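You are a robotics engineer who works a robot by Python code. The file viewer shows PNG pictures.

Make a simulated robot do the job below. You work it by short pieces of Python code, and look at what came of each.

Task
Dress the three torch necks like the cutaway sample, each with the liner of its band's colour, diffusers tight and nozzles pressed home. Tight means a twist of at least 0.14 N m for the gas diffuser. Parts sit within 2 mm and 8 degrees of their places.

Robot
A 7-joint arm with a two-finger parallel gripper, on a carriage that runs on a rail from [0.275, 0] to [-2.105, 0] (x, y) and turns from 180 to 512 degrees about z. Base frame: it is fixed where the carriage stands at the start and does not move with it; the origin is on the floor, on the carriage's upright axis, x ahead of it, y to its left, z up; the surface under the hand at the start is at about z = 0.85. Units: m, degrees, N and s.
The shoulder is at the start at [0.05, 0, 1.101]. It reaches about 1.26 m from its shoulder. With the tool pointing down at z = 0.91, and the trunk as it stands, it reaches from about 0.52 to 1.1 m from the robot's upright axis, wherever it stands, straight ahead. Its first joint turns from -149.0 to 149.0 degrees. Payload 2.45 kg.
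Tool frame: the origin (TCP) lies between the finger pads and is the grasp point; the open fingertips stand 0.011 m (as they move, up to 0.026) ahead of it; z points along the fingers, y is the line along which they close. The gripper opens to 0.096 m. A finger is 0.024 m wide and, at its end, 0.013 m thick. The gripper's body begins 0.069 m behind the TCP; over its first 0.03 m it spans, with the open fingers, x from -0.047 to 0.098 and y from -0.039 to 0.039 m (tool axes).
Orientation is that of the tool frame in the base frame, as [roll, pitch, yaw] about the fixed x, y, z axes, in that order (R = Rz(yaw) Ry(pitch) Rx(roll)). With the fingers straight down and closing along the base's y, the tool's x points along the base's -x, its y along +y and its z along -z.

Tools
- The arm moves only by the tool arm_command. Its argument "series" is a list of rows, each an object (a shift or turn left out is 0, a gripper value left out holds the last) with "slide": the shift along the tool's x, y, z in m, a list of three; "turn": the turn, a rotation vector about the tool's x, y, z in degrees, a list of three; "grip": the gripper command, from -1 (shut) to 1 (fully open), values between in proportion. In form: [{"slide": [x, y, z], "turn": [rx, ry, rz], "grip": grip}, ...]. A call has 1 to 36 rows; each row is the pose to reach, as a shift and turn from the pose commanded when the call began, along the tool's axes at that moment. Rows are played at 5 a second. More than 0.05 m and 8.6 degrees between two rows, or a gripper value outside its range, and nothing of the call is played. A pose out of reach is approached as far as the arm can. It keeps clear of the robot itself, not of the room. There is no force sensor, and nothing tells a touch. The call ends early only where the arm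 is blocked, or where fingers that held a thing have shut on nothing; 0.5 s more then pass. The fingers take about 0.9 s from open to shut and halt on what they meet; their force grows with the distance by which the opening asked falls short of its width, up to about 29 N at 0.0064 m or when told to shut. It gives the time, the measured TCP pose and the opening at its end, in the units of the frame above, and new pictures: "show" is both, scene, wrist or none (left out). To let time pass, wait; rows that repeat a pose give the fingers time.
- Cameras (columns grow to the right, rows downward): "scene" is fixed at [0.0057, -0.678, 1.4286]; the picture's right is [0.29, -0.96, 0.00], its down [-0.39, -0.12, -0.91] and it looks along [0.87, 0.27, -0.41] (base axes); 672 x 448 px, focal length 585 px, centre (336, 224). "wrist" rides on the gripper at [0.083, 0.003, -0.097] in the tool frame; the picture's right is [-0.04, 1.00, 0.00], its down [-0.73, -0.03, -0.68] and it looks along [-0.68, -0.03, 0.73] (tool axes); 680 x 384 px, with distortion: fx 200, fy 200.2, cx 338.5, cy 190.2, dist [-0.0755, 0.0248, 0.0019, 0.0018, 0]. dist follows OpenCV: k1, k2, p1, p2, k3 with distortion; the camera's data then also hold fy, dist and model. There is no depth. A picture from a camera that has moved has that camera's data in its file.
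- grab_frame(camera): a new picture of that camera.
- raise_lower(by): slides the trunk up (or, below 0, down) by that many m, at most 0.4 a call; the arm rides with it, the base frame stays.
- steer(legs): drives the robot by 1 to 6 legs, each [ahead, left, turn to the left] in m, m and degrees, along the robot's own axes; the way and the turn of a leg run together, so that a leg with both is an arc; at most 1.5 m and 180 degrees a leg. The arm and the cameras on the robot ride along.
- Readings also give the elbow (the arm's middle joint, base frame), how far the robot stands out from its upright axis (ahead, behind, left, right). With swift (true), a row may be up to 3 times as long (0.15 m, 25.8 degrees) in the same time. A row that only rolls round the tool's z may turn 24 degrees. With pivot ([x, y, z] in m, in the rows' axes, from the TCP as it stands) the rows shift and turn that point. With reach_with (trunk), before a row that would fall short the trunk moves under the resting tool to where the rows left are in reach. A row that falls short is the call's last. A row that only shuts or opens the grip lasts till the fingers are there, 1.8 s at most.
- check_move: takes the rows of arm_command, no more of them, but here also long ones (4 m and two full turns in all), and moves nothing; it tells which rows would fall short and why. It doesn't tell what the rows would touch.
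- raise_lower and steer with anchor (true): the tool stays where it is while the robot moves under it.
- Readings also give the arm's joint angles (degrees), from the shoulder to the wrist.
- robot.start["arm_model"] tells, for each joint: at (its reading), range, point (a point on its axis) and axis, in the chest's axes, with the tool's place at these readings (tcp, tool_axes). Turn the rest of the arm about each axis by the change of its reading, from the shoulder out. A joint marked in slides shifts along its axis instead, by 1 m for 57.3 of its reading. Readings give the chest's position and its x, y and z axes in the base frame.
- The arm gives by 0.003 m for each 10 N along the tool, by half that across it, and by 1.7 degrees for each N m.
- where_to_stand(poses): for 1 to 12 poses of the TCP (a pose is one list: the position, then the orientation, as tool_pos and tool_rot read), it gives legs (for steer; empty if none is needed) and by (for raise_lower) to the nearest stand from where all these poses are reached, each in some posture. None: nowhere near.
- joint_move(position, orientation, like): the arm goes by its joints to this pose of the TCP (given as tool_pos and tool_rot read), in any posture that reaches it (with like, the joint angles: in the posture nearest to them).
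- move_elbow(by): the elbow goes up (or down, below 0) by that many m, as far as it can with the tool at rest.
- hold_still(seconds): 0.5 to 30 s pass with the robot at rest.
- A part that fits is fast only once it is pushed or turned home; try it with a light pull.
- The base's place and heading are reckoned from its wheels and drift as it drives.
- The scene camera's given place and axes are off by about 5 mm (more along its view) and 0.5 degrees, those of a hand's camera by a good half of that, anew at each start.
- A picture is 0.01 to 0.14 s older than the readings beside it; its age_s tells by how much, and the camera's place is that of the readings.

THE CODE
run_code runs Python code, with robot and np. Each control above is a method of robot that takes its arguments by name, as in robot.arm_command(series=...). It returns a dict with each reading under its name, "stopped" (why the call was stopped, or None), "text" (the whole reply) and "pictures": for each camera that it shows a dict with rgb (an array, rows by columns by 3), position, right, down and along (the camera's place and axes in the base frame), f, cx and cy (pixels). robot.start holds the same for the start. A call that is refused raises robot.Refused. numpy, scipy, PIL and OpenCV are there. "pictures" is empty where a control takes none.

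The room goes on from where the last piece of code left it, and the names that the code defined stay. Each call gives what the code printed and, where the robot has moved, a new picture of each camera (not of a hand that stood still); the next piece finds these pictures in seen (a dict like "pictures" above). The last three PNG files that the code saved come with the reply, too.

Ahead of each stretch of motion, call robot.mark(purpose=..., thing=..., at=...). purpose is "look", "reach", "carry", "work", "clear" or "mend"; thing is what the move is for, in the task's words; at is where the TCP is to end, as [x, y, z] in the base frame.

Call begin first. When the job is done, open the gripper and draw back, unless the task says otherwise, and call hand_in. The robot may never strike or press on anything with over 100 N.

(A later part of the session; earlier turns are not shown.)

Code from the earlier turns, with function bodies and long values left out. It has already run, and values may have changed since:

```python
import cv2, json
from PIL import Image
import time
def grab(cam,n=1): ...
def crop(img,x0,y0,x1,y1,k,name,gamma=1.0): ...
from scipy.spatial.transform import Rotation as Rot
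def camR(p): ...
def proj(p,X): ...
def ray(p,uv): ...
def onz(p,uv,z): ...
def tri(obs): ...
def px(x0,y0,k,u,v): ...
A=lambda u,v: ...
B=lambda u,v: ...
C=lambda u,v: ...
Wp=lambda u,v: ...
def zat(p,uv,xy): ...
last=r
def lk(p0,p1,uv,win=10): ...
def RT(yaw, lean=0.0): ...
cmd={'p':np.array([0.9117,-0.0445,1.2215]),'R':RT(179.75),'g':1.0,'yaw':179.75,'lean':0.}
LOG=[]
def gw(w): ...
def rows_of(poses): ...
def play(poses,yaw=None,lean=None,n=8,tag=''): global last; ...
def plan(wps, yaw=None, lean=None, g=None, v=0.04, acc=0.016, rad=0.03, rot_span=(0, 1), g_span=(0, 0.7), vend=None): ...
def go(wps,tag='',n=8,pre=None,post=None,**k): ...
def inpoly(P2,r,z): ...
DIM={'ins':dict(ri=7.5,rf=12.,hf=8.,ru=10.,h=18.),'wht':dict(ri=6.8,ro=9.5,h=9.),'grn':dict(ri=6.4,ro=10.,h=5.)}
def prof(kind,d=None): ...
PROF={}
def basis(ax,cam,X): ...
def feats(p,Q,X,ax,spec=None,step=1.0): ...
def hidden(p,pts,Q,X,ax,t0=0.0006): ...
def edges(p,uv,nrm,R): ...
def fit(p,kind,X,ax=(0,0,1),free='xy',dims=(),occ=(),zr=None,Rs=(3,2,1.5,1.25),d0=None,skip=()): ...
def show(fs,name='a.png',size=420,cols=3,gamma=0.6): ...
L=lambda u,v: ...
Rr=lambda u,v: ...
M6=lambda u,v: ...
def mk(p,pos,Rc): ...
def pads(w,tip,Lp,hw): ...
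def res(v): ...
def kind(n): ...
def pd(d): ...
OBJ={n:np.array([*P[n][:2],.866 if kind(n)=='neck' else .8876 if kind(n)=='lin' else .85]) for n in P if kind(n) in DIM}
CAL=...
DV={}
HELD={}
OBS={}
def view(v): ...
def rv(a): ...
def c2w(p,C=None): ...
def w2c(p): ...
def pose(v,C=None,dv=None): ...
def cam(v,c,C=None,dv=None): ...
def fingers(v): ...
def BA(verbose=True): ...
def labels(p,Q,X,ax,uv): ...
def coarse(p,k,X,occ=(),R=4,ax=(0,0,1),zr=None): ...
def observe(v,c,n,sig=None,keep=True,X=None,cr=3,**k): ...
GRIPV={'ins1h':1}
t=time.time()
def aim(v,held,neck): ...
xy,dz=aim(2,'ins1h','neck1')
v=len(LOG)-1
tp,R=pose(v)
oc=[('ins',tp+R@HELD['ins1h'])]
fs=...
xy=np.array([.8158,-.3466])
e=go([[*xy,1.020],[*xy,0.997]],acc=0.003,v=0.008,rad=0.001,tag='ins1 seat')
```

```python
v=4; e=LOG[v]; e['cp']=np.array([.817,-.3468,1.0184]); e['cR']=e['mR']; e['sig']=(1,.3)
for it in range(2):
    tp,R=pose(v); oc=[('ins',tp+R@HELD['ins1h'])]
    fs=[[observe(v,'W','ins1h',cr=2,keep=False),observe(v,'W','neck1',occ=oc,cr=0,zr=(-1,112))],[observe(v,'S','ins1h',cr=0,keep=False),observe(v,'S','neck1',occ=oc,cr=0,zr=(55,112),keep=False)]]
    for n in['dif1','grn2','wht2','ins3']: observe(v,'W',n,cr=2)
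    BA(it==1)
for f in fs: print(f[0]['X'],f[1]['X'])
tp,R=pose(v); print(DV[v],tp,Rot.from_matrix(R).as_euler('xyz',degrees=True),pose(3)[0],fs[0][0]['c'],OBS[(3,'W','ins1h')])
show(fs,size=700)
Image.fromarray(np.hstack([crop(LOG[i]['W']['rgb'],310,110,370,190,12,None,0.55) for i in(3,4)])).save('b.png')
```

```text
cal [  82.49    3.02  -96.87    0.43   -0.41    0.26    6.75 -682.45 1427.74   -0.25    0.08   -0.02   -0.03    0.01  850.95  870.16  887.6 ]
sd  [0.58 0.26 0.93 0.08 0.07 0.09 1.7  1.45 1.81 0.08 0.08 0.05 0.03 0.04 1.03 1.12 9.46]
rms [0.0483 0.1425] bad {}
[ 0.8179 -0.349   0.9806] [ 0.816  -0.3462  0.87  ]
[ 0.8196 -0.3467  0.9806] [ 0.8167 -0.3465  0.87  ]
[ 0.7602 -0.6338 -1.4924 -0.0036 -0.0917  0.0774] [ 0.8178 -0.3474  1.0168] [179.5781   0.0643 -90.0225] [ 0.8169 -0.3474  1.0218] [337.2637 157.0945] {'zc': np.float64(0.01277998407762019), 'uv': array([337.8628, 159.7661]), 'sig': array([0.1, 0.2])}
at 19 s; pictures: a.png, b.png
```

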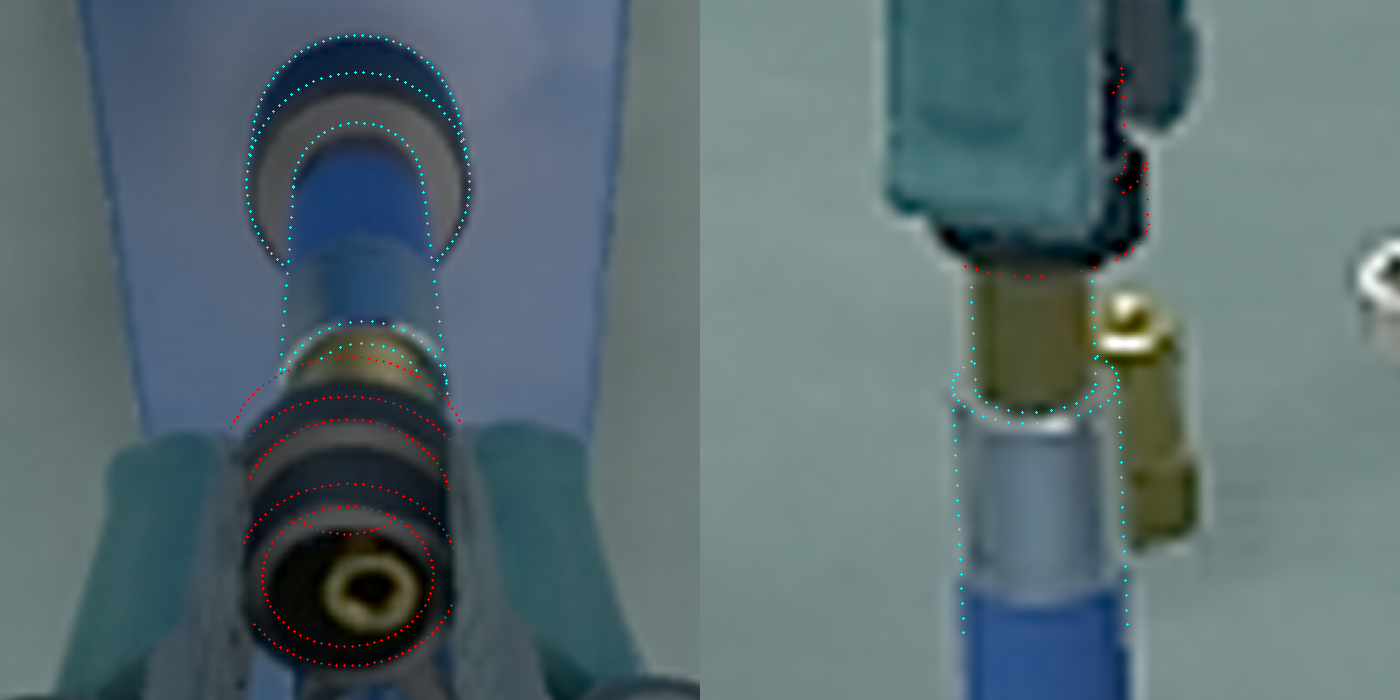

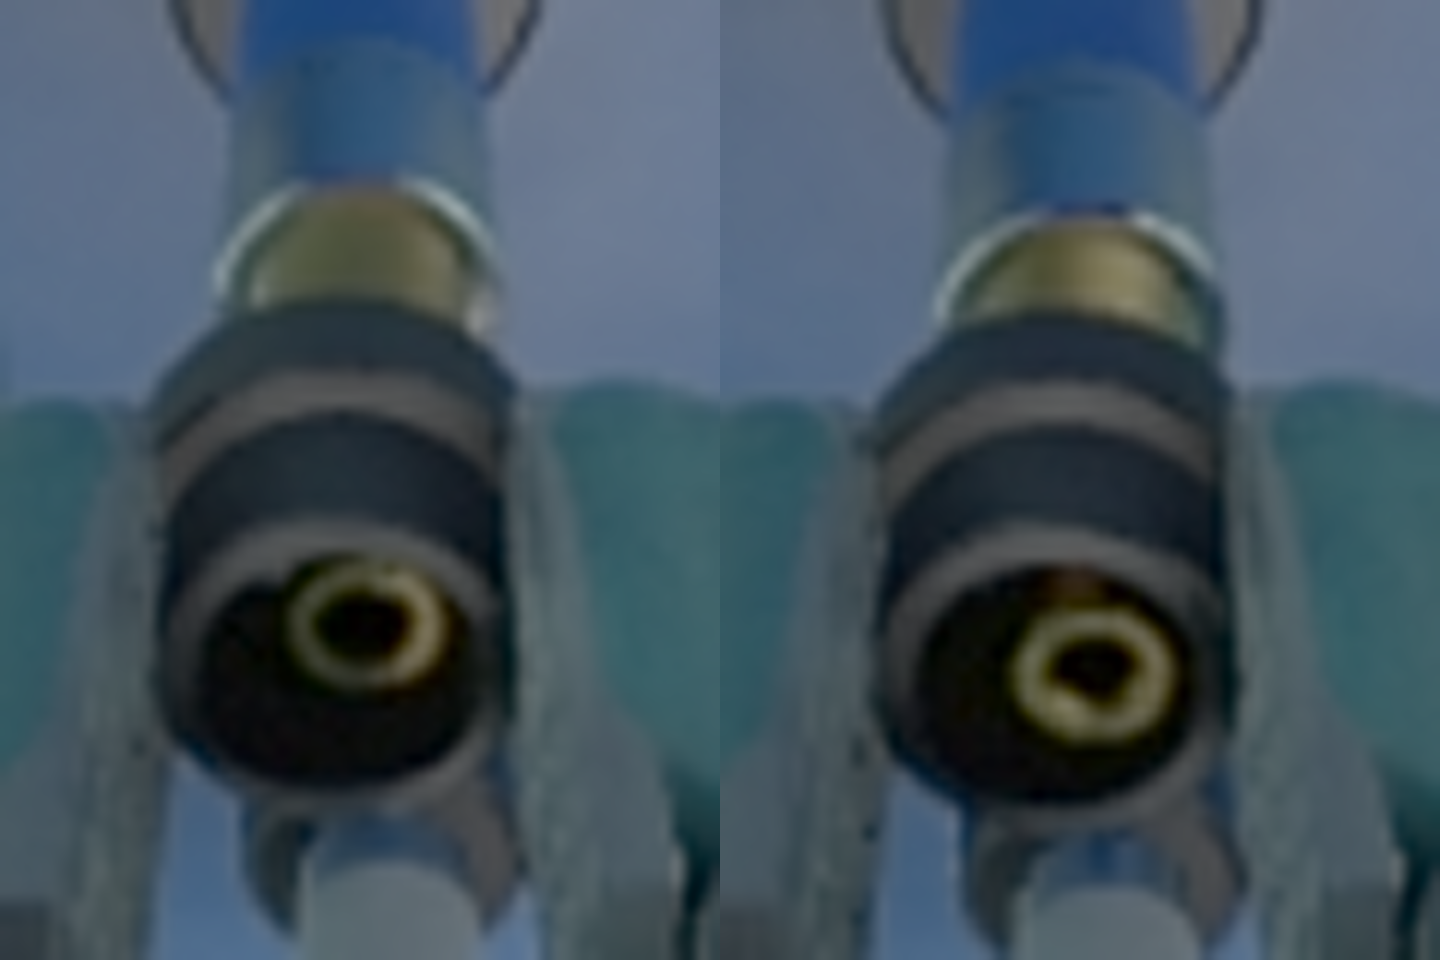

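```python
PROF['ntop']=lambda d:[(d['ri'],0),(d['ro'],0),(d['ro'],d['h']),(d['ri'],d['h'])]
DIM['ntop']=dict(ri=2.7,ro=4.6,h=10.)
cmd['p']=np.array([.8178,-.3474,1.0168]); cmd['R']=pose(4)[1]
def look(v,held,neck,extra=(),zr=(-1,112),cr=0,name='a.png',keepheld=True,occ2=()):
    for it in range(2):
        tp,R=pose(v); oc=[(kind(held),tp+R@HELD[held])]+list(occ2)
        fs=[[observe(v,'W',held,cr=0,keep=keepheld),observe(v,'W',neck,occ=oc,cr=0,zr=zr,Rs=(2,1.25,1))]]
        for n in extra:
            try: observe(v,'W',n,cr=cr if it==0 else 0)
            except Exception as ex: print('no',n)
        BA(False)
    try: fs.append([observe(v,'S',held,cr=0,keep=False),observe(v,'S',neck,occ=oc,cr=0,zr=(55,zr[1]),keep=False)])
    except Exception as ex: pass
    tp,R=pose(v); X=tp+R@HELD[held]
    print('dv',np.round(DV[v],2),'held',np.round(HELD[held]*1e3,2),'bottom z %.4f'%X[2],'off mm',np.round((X-OBJ[neck])[:2]*1e3,2),'wrist only',np.round((fs[0][0]['X']-fs[0][1]['X'])[:2]*1e3,2))
    show(fs,name,size=600); return (X-OBJ[neck])[:2]
robot.mark(purpose='mend',thing='insulator',at=[0.816,-0.3462,1.020])
e=go([[.8160,-.3462,1.0205]],acc=0.004,tag='ease up'); v=len(LOG)-1; e['sig']=(1.5,.3)
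HELD['ins1k']=HELD['ins1h']-[0,0,.001]
look(v,'ins1k','neck1',['dif1','grn2','wht2','ins3'],cr=2); observe(v,'S','ins1k',cr=0); look(v,'ins1k','neck1'); print(last['text'])
```

```text
#5 ease up t=19.9 cmd [ 0.816  -0.3462  1.0205] err mm [ 1.  -0.6 -1.7] deg [-0.2 -0.2 -0.2] w 0.0216 
dv [ 1.56 -1.14 -2.06 -0.19 -0.15 -0.01] held [-0.96 -0.   36.71] bottom z 0.9817 off mm [1.71 0.06] wrist only [1.56 1.51]
dv [ 1.71 -1.45 -2.13 -0.1  -0.13  0.01] held [-0.54  0.01 35.81] bottom z 0.9825 off mm [ 1.84 -0.7 ] wrist only [ 1.91 -0.98]
time: 19.9
tool_pos: [0.817, -0.3468, 1.0188]
tool_rot: [-179.8, -0.2, -90.2]
gripper_width: 0.0216
joint angles: [31.6, 93.6, 5.3, 6.0, -0.1, -93.4, -121.7]
elbow: [0.7309, -0.292, 1.228]
joints allow a turn about the tool's z of: [290.0, -50.0]
trunk travel left (down, up): [-0.7, 0.01]
robot x, y, heading: [0.2112, -0.0006, -0.1]
stands out: [0.659, 2.525, 0.284, 0.451]
chest position: [0.2095, -0.0007, 1.1923]
chest axes: [[1.0, -0.0043, 0.0001], [0.0043, 1.0, 0.0], [-0.0001, 0.0, 1.0]]
at 20 s; pictures: scene, wrist, a.png
```

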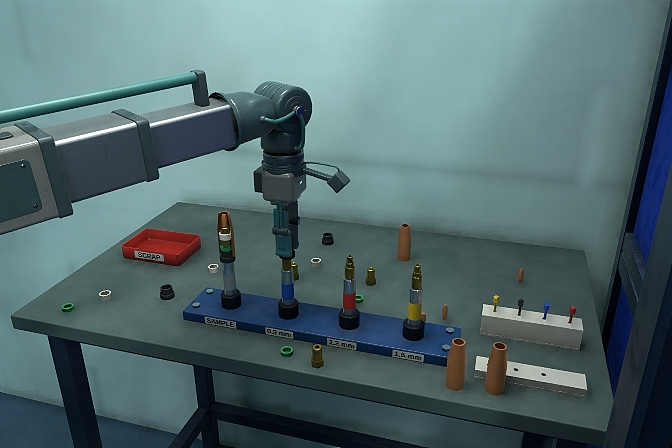

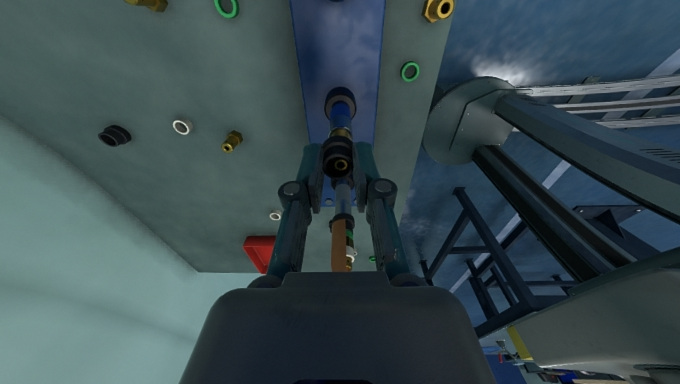

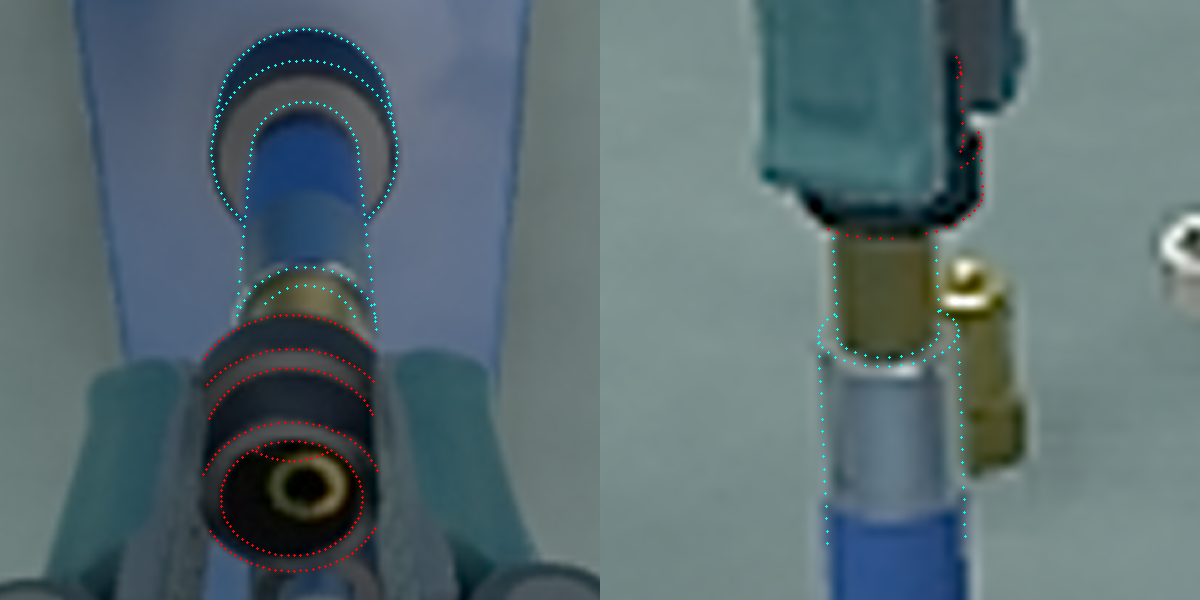

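```python
def rebase(v,rot=True):
    # take the measured pose of this view as the commanded one
    tp,R=pose(v); e=view(v); e['cp']=w2c(tp); DV[v]=DV[v].copy(); DV[v][:3]=0; cmd['p']=e['cp'].copy()
    if rot: e['cR']=rv([*CAL['G'],0]).T@R; DV[v][3:]=0; cmd['R']=e['cR'].copy()
rebase(5)
e=go([cmd['p']+[-.00184,.0007,.0005]],acc=0.004,tag='centre'); v=len(LOG)-1; e['sig']=(1.5,.3)
look(v,'ins1k','neck1',['dif1','grn2','wht2','ins3'],cr=2); print(last['text'])
```

```text
#6 centre t=20.7 cmd [ 0.8159 -0.347   1.0189] err mm [0.  0.9 0.9] deg [-0.2 -0.3 -0.2] w 0.0216 
dv [ 0.59 -0.42  0.72  0.11 -0.26 -0.01] held [-0.45  0.02 35.73] bottom z 0.9838 off mm [ 0.65 -0.37] wrist only [ 0.67 -0.58]
time: 20.7
tool_pos: [0.8159, -0.3461, 1.0198]
tool_rot: [-179.7, -0.2, -90.2]
gripper_width: 0.0216
joint angles: [31.6, 93.7, 5.3, 5.9, -0.1, -93.5, -121.7]
elbow: [0.7295, -0.293, 1.2309]
joints allow a turn about the tool's z of: [290.0, -50.0]
trunk travel left (down, up): [-0.7, 0.01]
robot x, y, heading: [0.2111, -0.0006, -0.1]
stands out: [0.658, 2.525, 0.284, 0.451]
chest position: [0.2095, -0.0007, 1.1924]
chest axes: [[1.0, -0.0043, 0.0], [0.0043, 1.0, 0.0], [0.0, 0.0, 1.0]]
at 21 s; pictures: scene, wrist, a.png
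```

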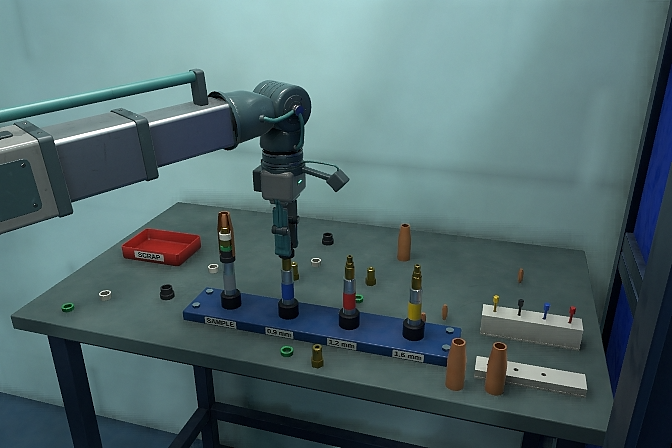

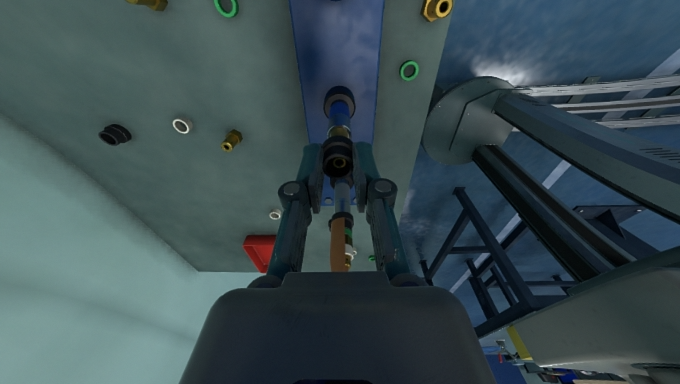

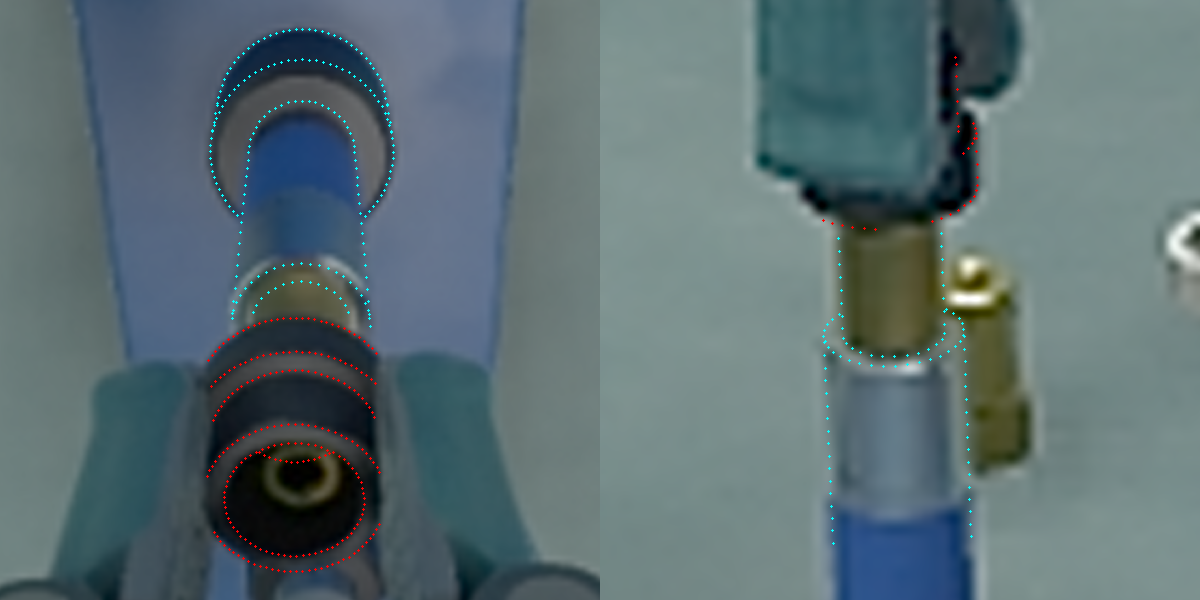

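```python
robot.mark(purpose='carry',thing='insulator',at=[0.8155,-0.3466,0.996])
p=cmd['p']+[-.0006,.0004,0]
e=go([p+[0,0,-.0003],p+[0,0,-.006]],acc=0.002,rad=0.0005,tag='past shoulder'); v=len(LOG)-1; e['sig']=(1.5,.3)
look(v,'ins1k','neck1',['dif1','grn2','wht2','ins3'],cr=3); print(last['text'])
```

```text
#7 past shoulder t=21.8 cmd [ 0.8153 -0.3466  1.0129] err mm [0.4 1.6 0.1] deg [-0.2 -0.3 -0.2] w 0.0216 
dv [ 0.09 -0.41  0.02  0.01 -0.26 -0.  ] held [-0.48  0.02 35.75] bottom z 0.9771 off mm [-0.43 -0.02] wrist only [-0.39 -0.07]
time: 21.8
tool_pos: [0.8157, -0.345, 1.013]
tool_rot: [-179.7, -0.2, -90.2]
gripper_width: 0.0216
joint angles: [31.6, 93.1, 5.2, 5.9, -0.1, -92.8, -121.7]
elbow: [0.7281, -0.2932, 1.2239]
joints allow a turn about the tool's z of: [290.0, -50.0]
trunk travel left (down, up): [-0.7, 0.01]
robot x, y, heading: [0.2111, -0.0006, -0.1]
stands out: [0.657, 2.525, 0.284, 0.45]
chest position: [0.2095, -0.0007, 1.1924]
chest axes: [[1.0, -0.0043, 0.0], [0.0043, 1.0, 0.0], [0.0, 0.0, 1.0]]
at 22 s; pictures: scene, wrist, a.png
```

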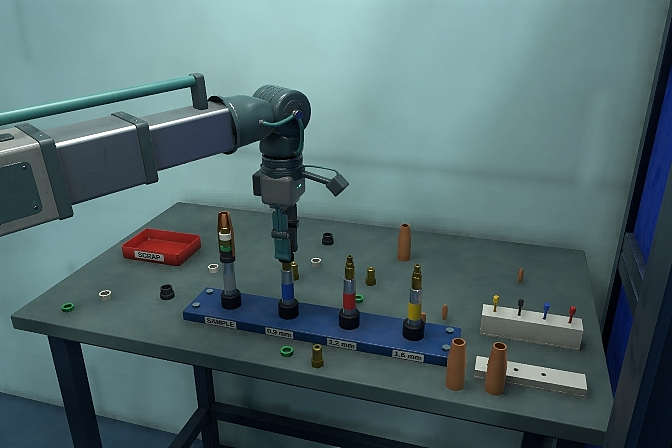

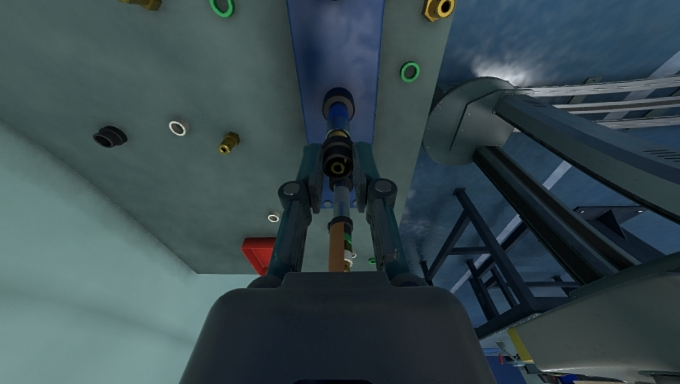

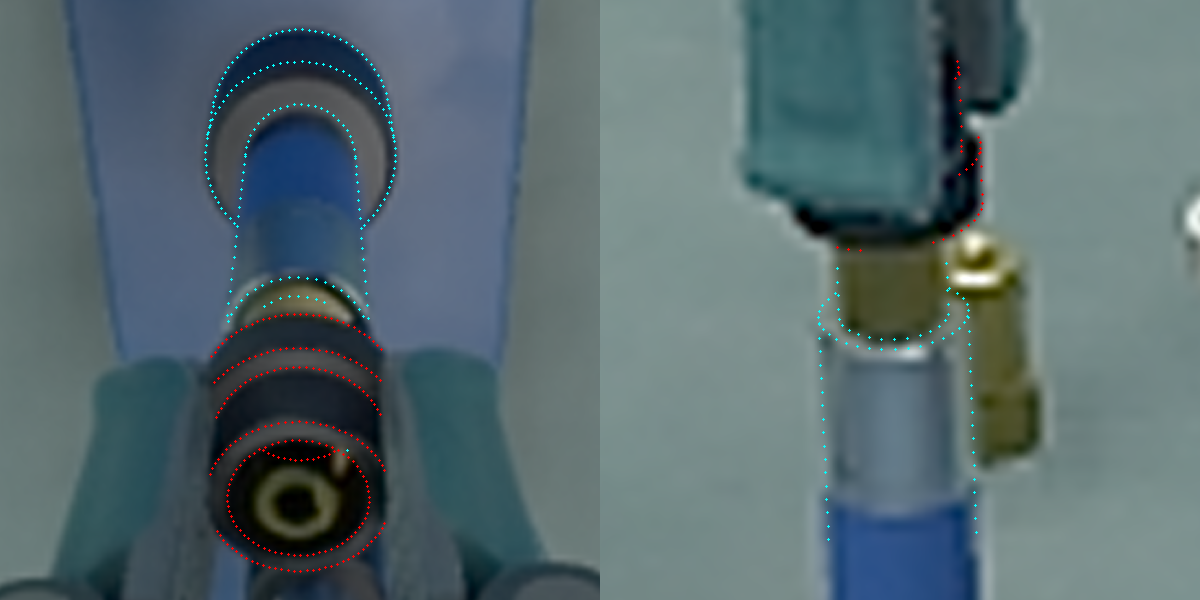

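```python
cmd['R']=rv([-.1,-.33,-.1])@RT(270); cmd['p']=cmd['p']+[.0002,-.0003,0]
e=go([[*(cmd['p'][:2]+[.0005,-.0001]),0.9935]],acc=0.003,v=0.007,tag='ins1 seat'); v=len(LOG)-1; e['sig']=(1.5,.3)
look(v,'ins1k','neck1',['dif1','grn2','wht2','ins3'],cr=3,keepheld=False); print(last['text'])
crop(e['S']['rgb'],200,200,320,320,10,'b.png',0.7);
```

```text
#8 ins1 seat t=23.3 cmd [ 0.816  -0.347   0.9935] err mm [-0.1  1.6  2.9] deg [ 0.1  0.4 -0.1] w 0.0216 
dv [-0.1   0.04  2.15  0.16  0.26  0.01] held [-0.4   0.02 35.64] bottom z 0.9599 off mm [-0.26  0.06] wrist only [-0.32 -0.06]
time: 23.3
tool_pos: [0.8159, -0.3454, 0.9964]
tool_rot: [179.6, 0.1, -90.1]
gripper_width: 0.0216
joint angles: [31.6, 91.6, 5.3, 5.9, -0.2, -92.0, -121.7]
elbow: [0.7354, -0.2944, 1.2085]
joints allow a turn about the tool's z of: [290.0, -50.0]
trunk travel left (down, up): [-0.7, 0.01]
robot x, y, heading: [0.2111, -0.0006, -0.1]
stands out: [0.66, 2.525, 0.284, 0.451]
chest position: [0.2092, -0.0005, 1.1925]
chest axes: [[1.0, -0.0043, 0.0003], [0.0043, 1.0, -0.0002], [-0.0003, 0.0002, 1.0]]
at 23 s; pictures: scene, wrist, a.png, b.png
```

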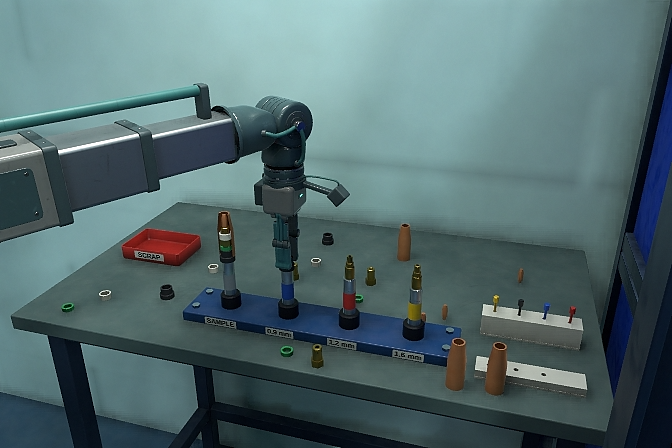

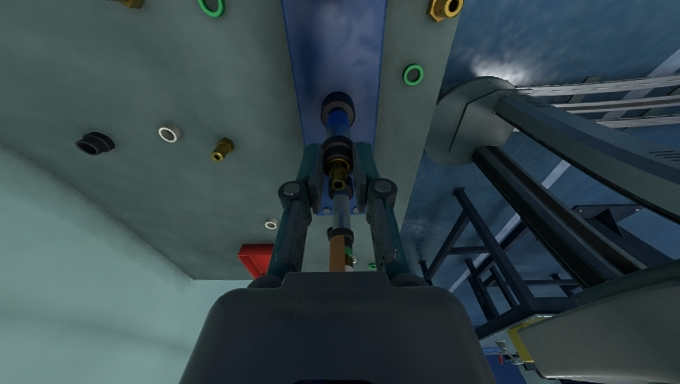

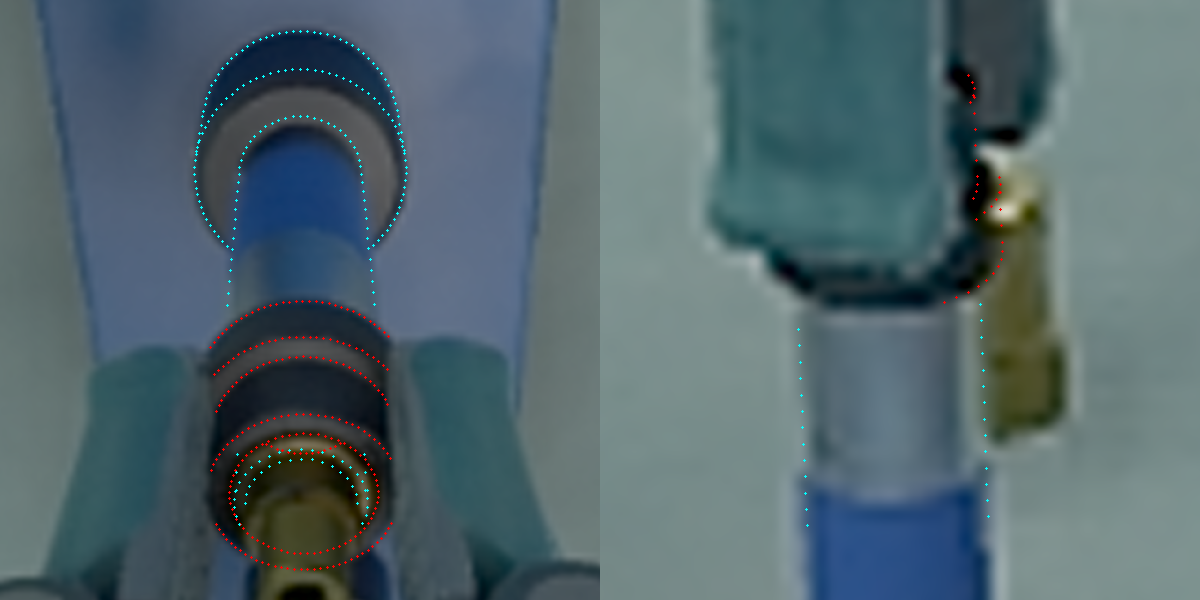

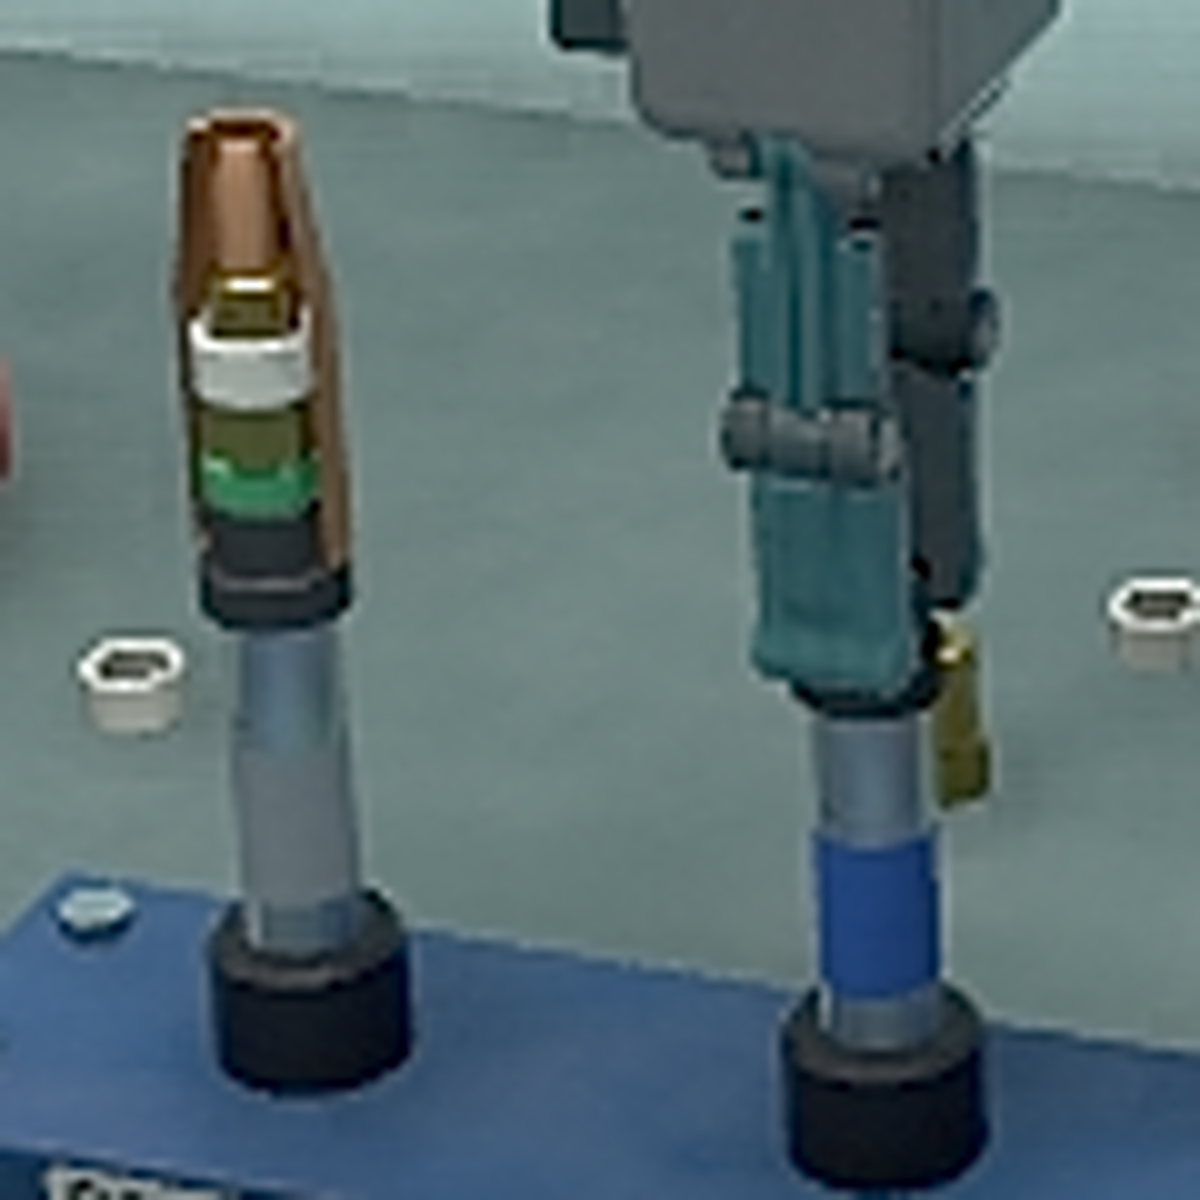

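```python
for v,uvs in [(1,[px(280,100,7,290,303),px(280,100,7,520,294)]),(0,[M6(392,448),M6(783,436)])]:
    c=cam(v,'W'); tp,R=pose(v)
    for uv in uvs:
        d=R.T@ray(c,uv); o=CAL['cw']; print(v,o+d*(0.012-o[0])/d[0])
c=cam(0,'W'); tp,R=pose(0)
for uv in [M6(428,610),M6(758,598)]:
    d=R.T@ray(c,uv); o=CAL['cw']; print(o+d*(-0.012-o[0])/d[0])
Sc=cam('a','S'); smp=2*OBJ['neck1']-OBJ['neck2']; print(smp,CAL)
for n in OBJ: print(n,OBJ[n])
def ov(c,k,X,ax=(0,0,1)):
    pts=feats(c,prof(k),np.array(X),ax)[0]; return dict(uv=proj(c,pts[~hidden(c,pts,prof(k),np.array(X),ax)]),p=c)
c2=cam(2,'S'); tp,R=pose(2)
fb=np.array([[x,y,z] for x in np.linspace(-.012,.012,9) for y in(-.0238,-.0108,.0108,.0238) for z in(.026,)])
show([[ov(Sc,k,[*smp[:2],z]) for k,z in[('ins',.96),('grn',.9815),('wht',.9985),('tip',1.013)]],[ov(Sc,k,[*smp[:2],z]) for k,z in[('dif',.988),('noz',.9685)]],[dict(uv=proj(c2,tp+fb@R.T),p=c2)]],size=800,cols=2)
```

```text
1 [ 0.012  -0.0114  0.0274]
1 [0.012  0.0116 0.0278]
0 [ 0.012  -0.0226  0.0262]
0 [0.012  0.0228 0.0263]
[-0.012  -0.0213  0.0265]
[-0.012   0.0214  0.0272]
[ 0.816  -0.2365  0.8704] {'cw': array([ 0.0825,  0.003 , -0.0969]), 'rw': array([ 0.4247, -0.4133,  0.2753]), 'cs': array([ 0.0069, -0.6825,  1.4277]), 'rs': array([-0.2415,  0.0822, -0.0157]), 'G': array([-0.0366,  0.0124]), 'zt': np.float64(0.850858091966731), 'zn': np.float64(0.8703937019924403), 'zl': np.float64(0.887600661276433)}
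ins1 [ 0.8877 -0.0287  0.8509]
ins2 [ 0.8339 -0.0913  0.8509]
ins3 [ 1.1472 -0.3119  0.8509]
grn1 [0.7413 0.0583 0.8509]
grn2 [ 0.7339 -0.3752  0.8509]
grn3 [ 0.9259 -0.4418  0.8509]
wht1 [ 0.9521 -0.1265  0.8509]
wht2 [ 1.0393 -0.3206  0.8509]
wht3 [0.796  0.0182 0.8509]
dif1 [ 0.9713 -0.2972  0.8509]
dif2 [ 0.9955 -0.4499  0.8509]
dif3 [ 0.7219 -0.4314  0.8509]
tip1 [ 0.8709 -0.5727  0.8509]
tip2 [ 0.909  -0.6063  0.8509]
tip3 [ 1.0866 -0.7325  0.8509]
noz1 [ 1.1213 -0.4916  0.8509]
noz2 [ 0.7344 -0.6445  0.8509]
noz3 [ 0.7412 -0.7021  0.8509]
neck1 [ 0.8159 -0.3465  0.8704]
neck2 [ 0.8159 -0.4565  0.8704]
neck3 [ 0.8163 -0.5662  0.8704]
linY [ 0.9007 -0.6902  0.8876]
linK [ 0.9007 -0.7303  0.8876]
linB [ 0.9006 -0.7712  0.8876]
linR [ 0.9011 -0.8113  0.8876]
at 23 s; pictures: a.png
```

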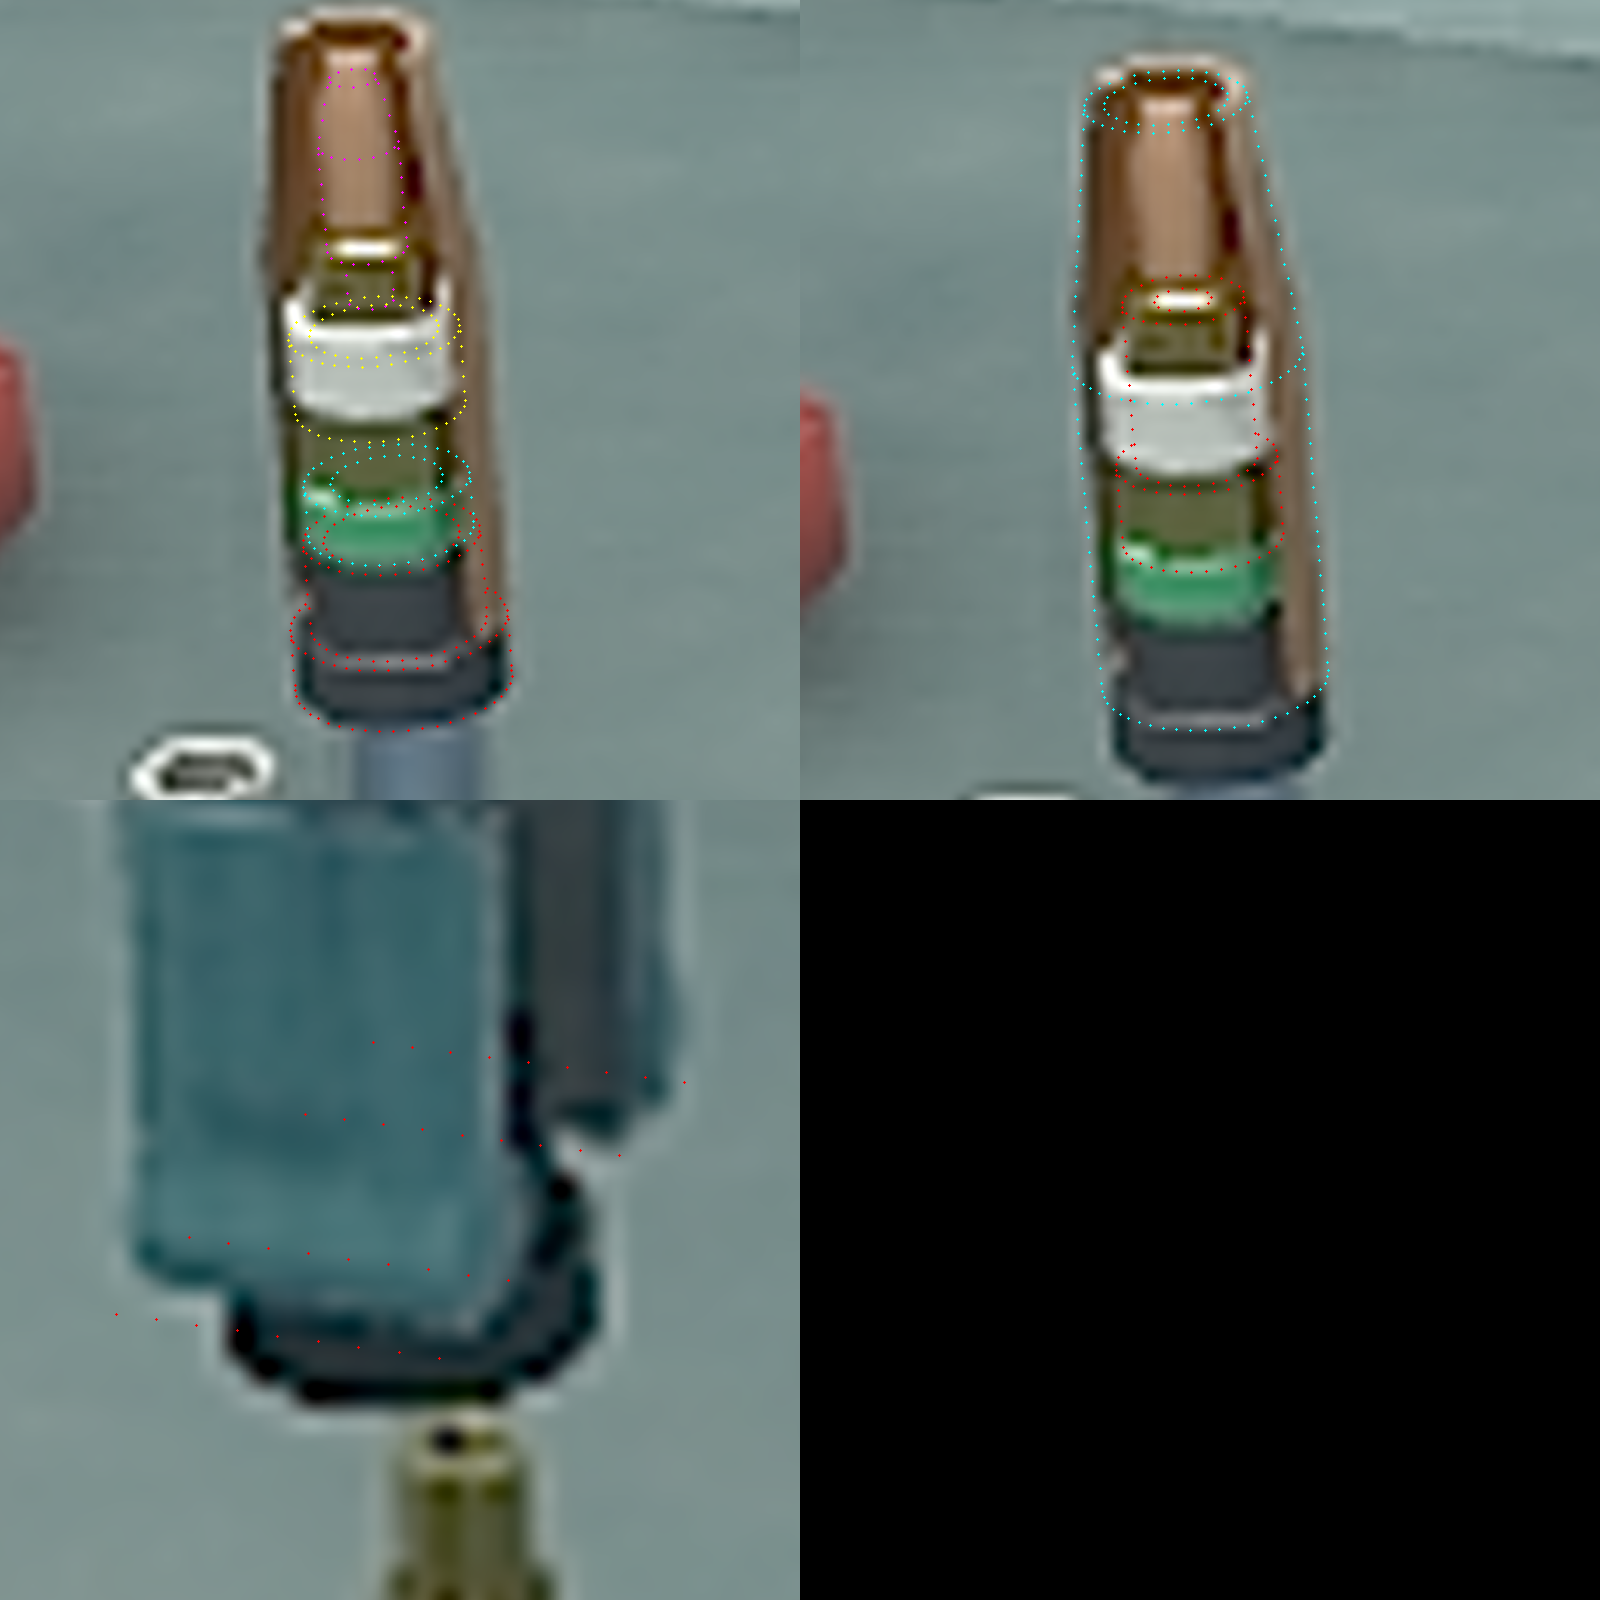

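```python
GONE={'ins1'}
def locate(v,names=None,cr=2,name=None,sig=(1.,.2),maxn=7,occ=()):
    # fix the hand's pose in this view on the parts that still stand on the table
    view(v)['sig']=sig; c=cam(v,'W'); fo=fingers(v); cand=[]
    for n in (names or OBJ):
        if n in GONE or (names is None and kind(n) in('neck','lin')): continue
        pts=feats(c,prof(kind(n)),OBJ[n],(0,0,1))[0]
        if ((pts-c['position'])@c['along']/np.linalg.norm(pts-c['position'],axis=1)).min()<0.5: continue
        uv=proj(c,pts)
        if names is None:
            if uv.min()<5 or uv[:,0].max()>674 or uv[:,1].max()>378 or fo(c,pts).mean()>0.05: continue
            blocked=False
            for m in[smp]+[OBJ['neck%d'%i] for i in(1,2,3)]:
                q=np.array([[*m[:2],z] for z in np.arange(.87,1.05,.005)]); d=pts.mean(0)-c['position']; D=np.linalg.norm(d); d/=D; t=(q-c['position'])@d
                blocked|=((np.linalg.norm(q-c['position']-t[:,None]*d,axis=1)<.026)&(t>0)&(t<D)).any()
            if blocked: continue
        cand.append((np.linalg.norm(OBJ[n]-c['position']),n))
    cand=[n for d,n in sorted(cand) if d<0.55][:maxn]; fs=[]
    for it in range(2):
        fs=[observe(v,'W',n,cr=cr if it==0 else 0,sig=(.12,.6) if kind(n)=='tip' else (.15,.3) if kind(n)=='dif' else None) for n in cand]; Rz=BA(False)
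    print('dv',np.round(DV[v],2),{n:np.round(Rz[(v,'W',n)],2).tolist() for n in cand})
    if name: show(fs,name,size=350,cols=4)
    return cand
robot.mark(purpose='clear',thing='insulator',at=[0.816,-0.347,1.04])
play([(cmd['p'].copy(),cmd['R'],gw(.036))],n=0,tag='let go')
robot.mark(purpose='reach',thing='green seal',at=[0.734,-0.375,0.879])
T=OBJ['grn2']
e=go([[.816,-.347,1.055],[*T[:2],1.045],[*T[:2],.885]],rad=[.025,.035],tag='pre grn2'); v=len(LOG)-1
locate(v,name='a.png',cr=3)
f=observe(v,'W','grn2',cr=0,dims=['ri','ro','h'],keep=False); print(pd(f['d']),f['X'],pose(v)[0])
```

```text
#9 let go t=24.1 cmd [ 0.816  -0.347   0.9935] err mm [-0.1  1.7  0. ] deg [ 0.   0.4 -0.1] w 0.0356 
#10 pre grn2 t=27.1 cmd [ 0.7339 -0.3752  0.885 ] err mm [-2.2  0.1  2.1] deg [ 0.1  0.4 -0.1] w 0.0356 
dv [-0.44  0.62  0.37  0.    0.13 -0.07] {'dif3': [-0.0, -0.04], 'grn2': [0.01, 0.06], 'dif1': [0.01, -0.01], 'wht2': [-0.01, -0.01]}
{'ri': 6.84, 'ro': 10.28, 'h': 6.33} [ 0.734  -0.375   0.8508] [ 0.7335 -0.3746  0.8853]
at 27 s; pictures: scene, wrist, a.png
```

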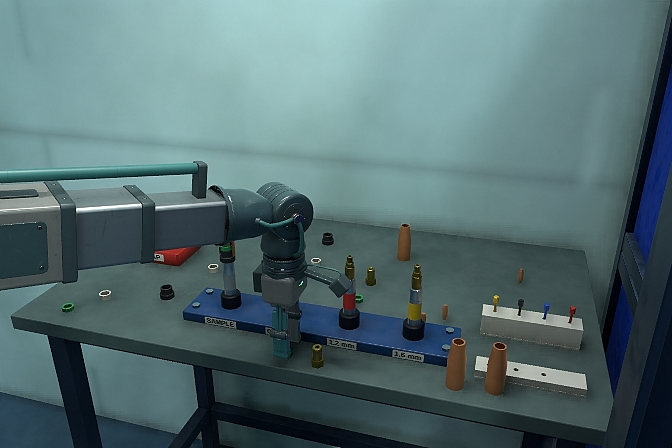

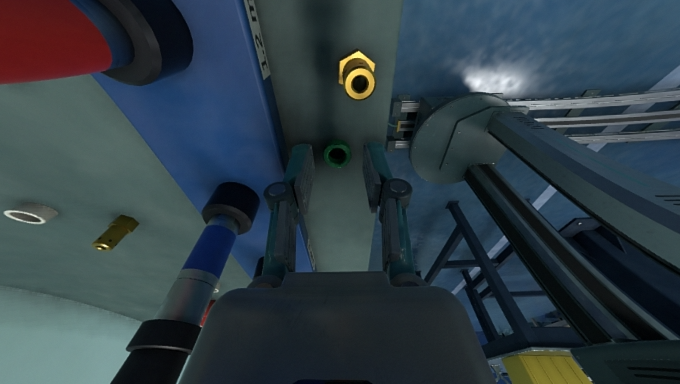

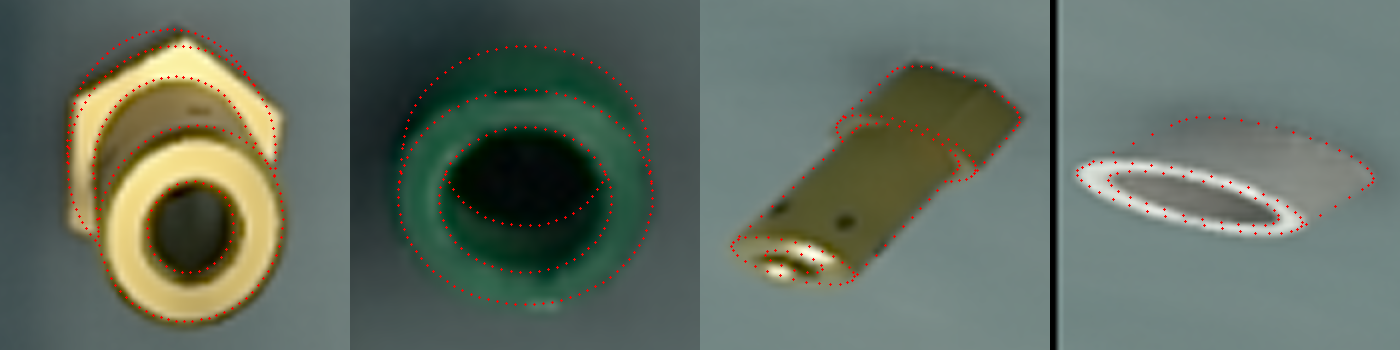

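```python
DIM['grn']=dict(ri=6.85,ro=10.25,h=6.4)
cmd['R']=rv([.03,.2,0])@cmd['R']
e=go([[*OBJ['grn2'][:2],.8792]],post=-1,acc=0.004,tag='grip grn2'); v=len(LOG)-1
def gripped(v,n):
    GONE.add(n); locate(v); tp,R=pose(v); h=n+'h'; HELD[h]=R.T@(OBJ[n]-tp); HELD[h][1]=0; GRIPV[h]=v
    f=observe(v,'W',h,cr=0,Rs=(1.5,1.25,1)); BA(False); print(h,np.round(HELD[h]*1e3,2),'rms',round(f['rms'],2)); return f
f=gripped(v,'grn2'); show([f],'b.png')
assert 0.016<e['w']<0.022
N=OBJ['neck1']; h=RT(270)@HELD['grn2h']; tgt=np.array([*N[:2],1.0035])-h; print(tgt)
robot.mark(purpose='carry',thing='green seal',at=[float(tgt[0]),float(tgt[1]),1.01])
e=go([[*cmd['p'][:2],1.05],[*tgt[:2],1.052],tgt],rad=[.04,.015],tag='grn hover n1'); v=len(LOG)-1
ex=locate(v); look(v,'grn2h','neck1',zr=(-1,135),occ2=[('ins',[*N[:2],.96])])
crop(e['W']['rgb'],300,85,380,200,10,'c.png',0.6);
```

```text
#11 grip grn2 t=28.6 cmd [ 0.734  -0.3752  0.8792] err mm [-0.3  0.4  1.5] deg [ 0.   0.4 -0.1] w 0.0209 
dv [ 0.33  0.85  0.12 -0.01  0.02 -0.06] {'dif3': [-0.01, 0.04], 'dif1': [-0.01, -0.01]}
grn2h [ 0.46  0.03 28.59] rms 0.41
[ 0.816  -0.346   1.0321]
#12 grn hover n1 t=31.6 cmd [ 0.816  -0.346   1.0321] err mm [-1.1  0.4  0. ] deg [ 0.1 -0.  -0.1] w 0.0209 
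dv [-0.81  0.01  0.06 -0.01  0.02 -0.02] {'dif1': [0.07, -0.11], 'wht2': [-0.02, 0.01], 'ins3': [0.0, 0.03]}
dv [-0.85 -0.12 -0.01  0.01  0.01 -0.  ] held [ 0.39  0.03 28.61] bottom z 1.0034 off mm [-0.86 -0.05] wrist only [-0.85 -0.03]
at 32 s; pictures: scene, wrist, b.png, a.png, c.png
```

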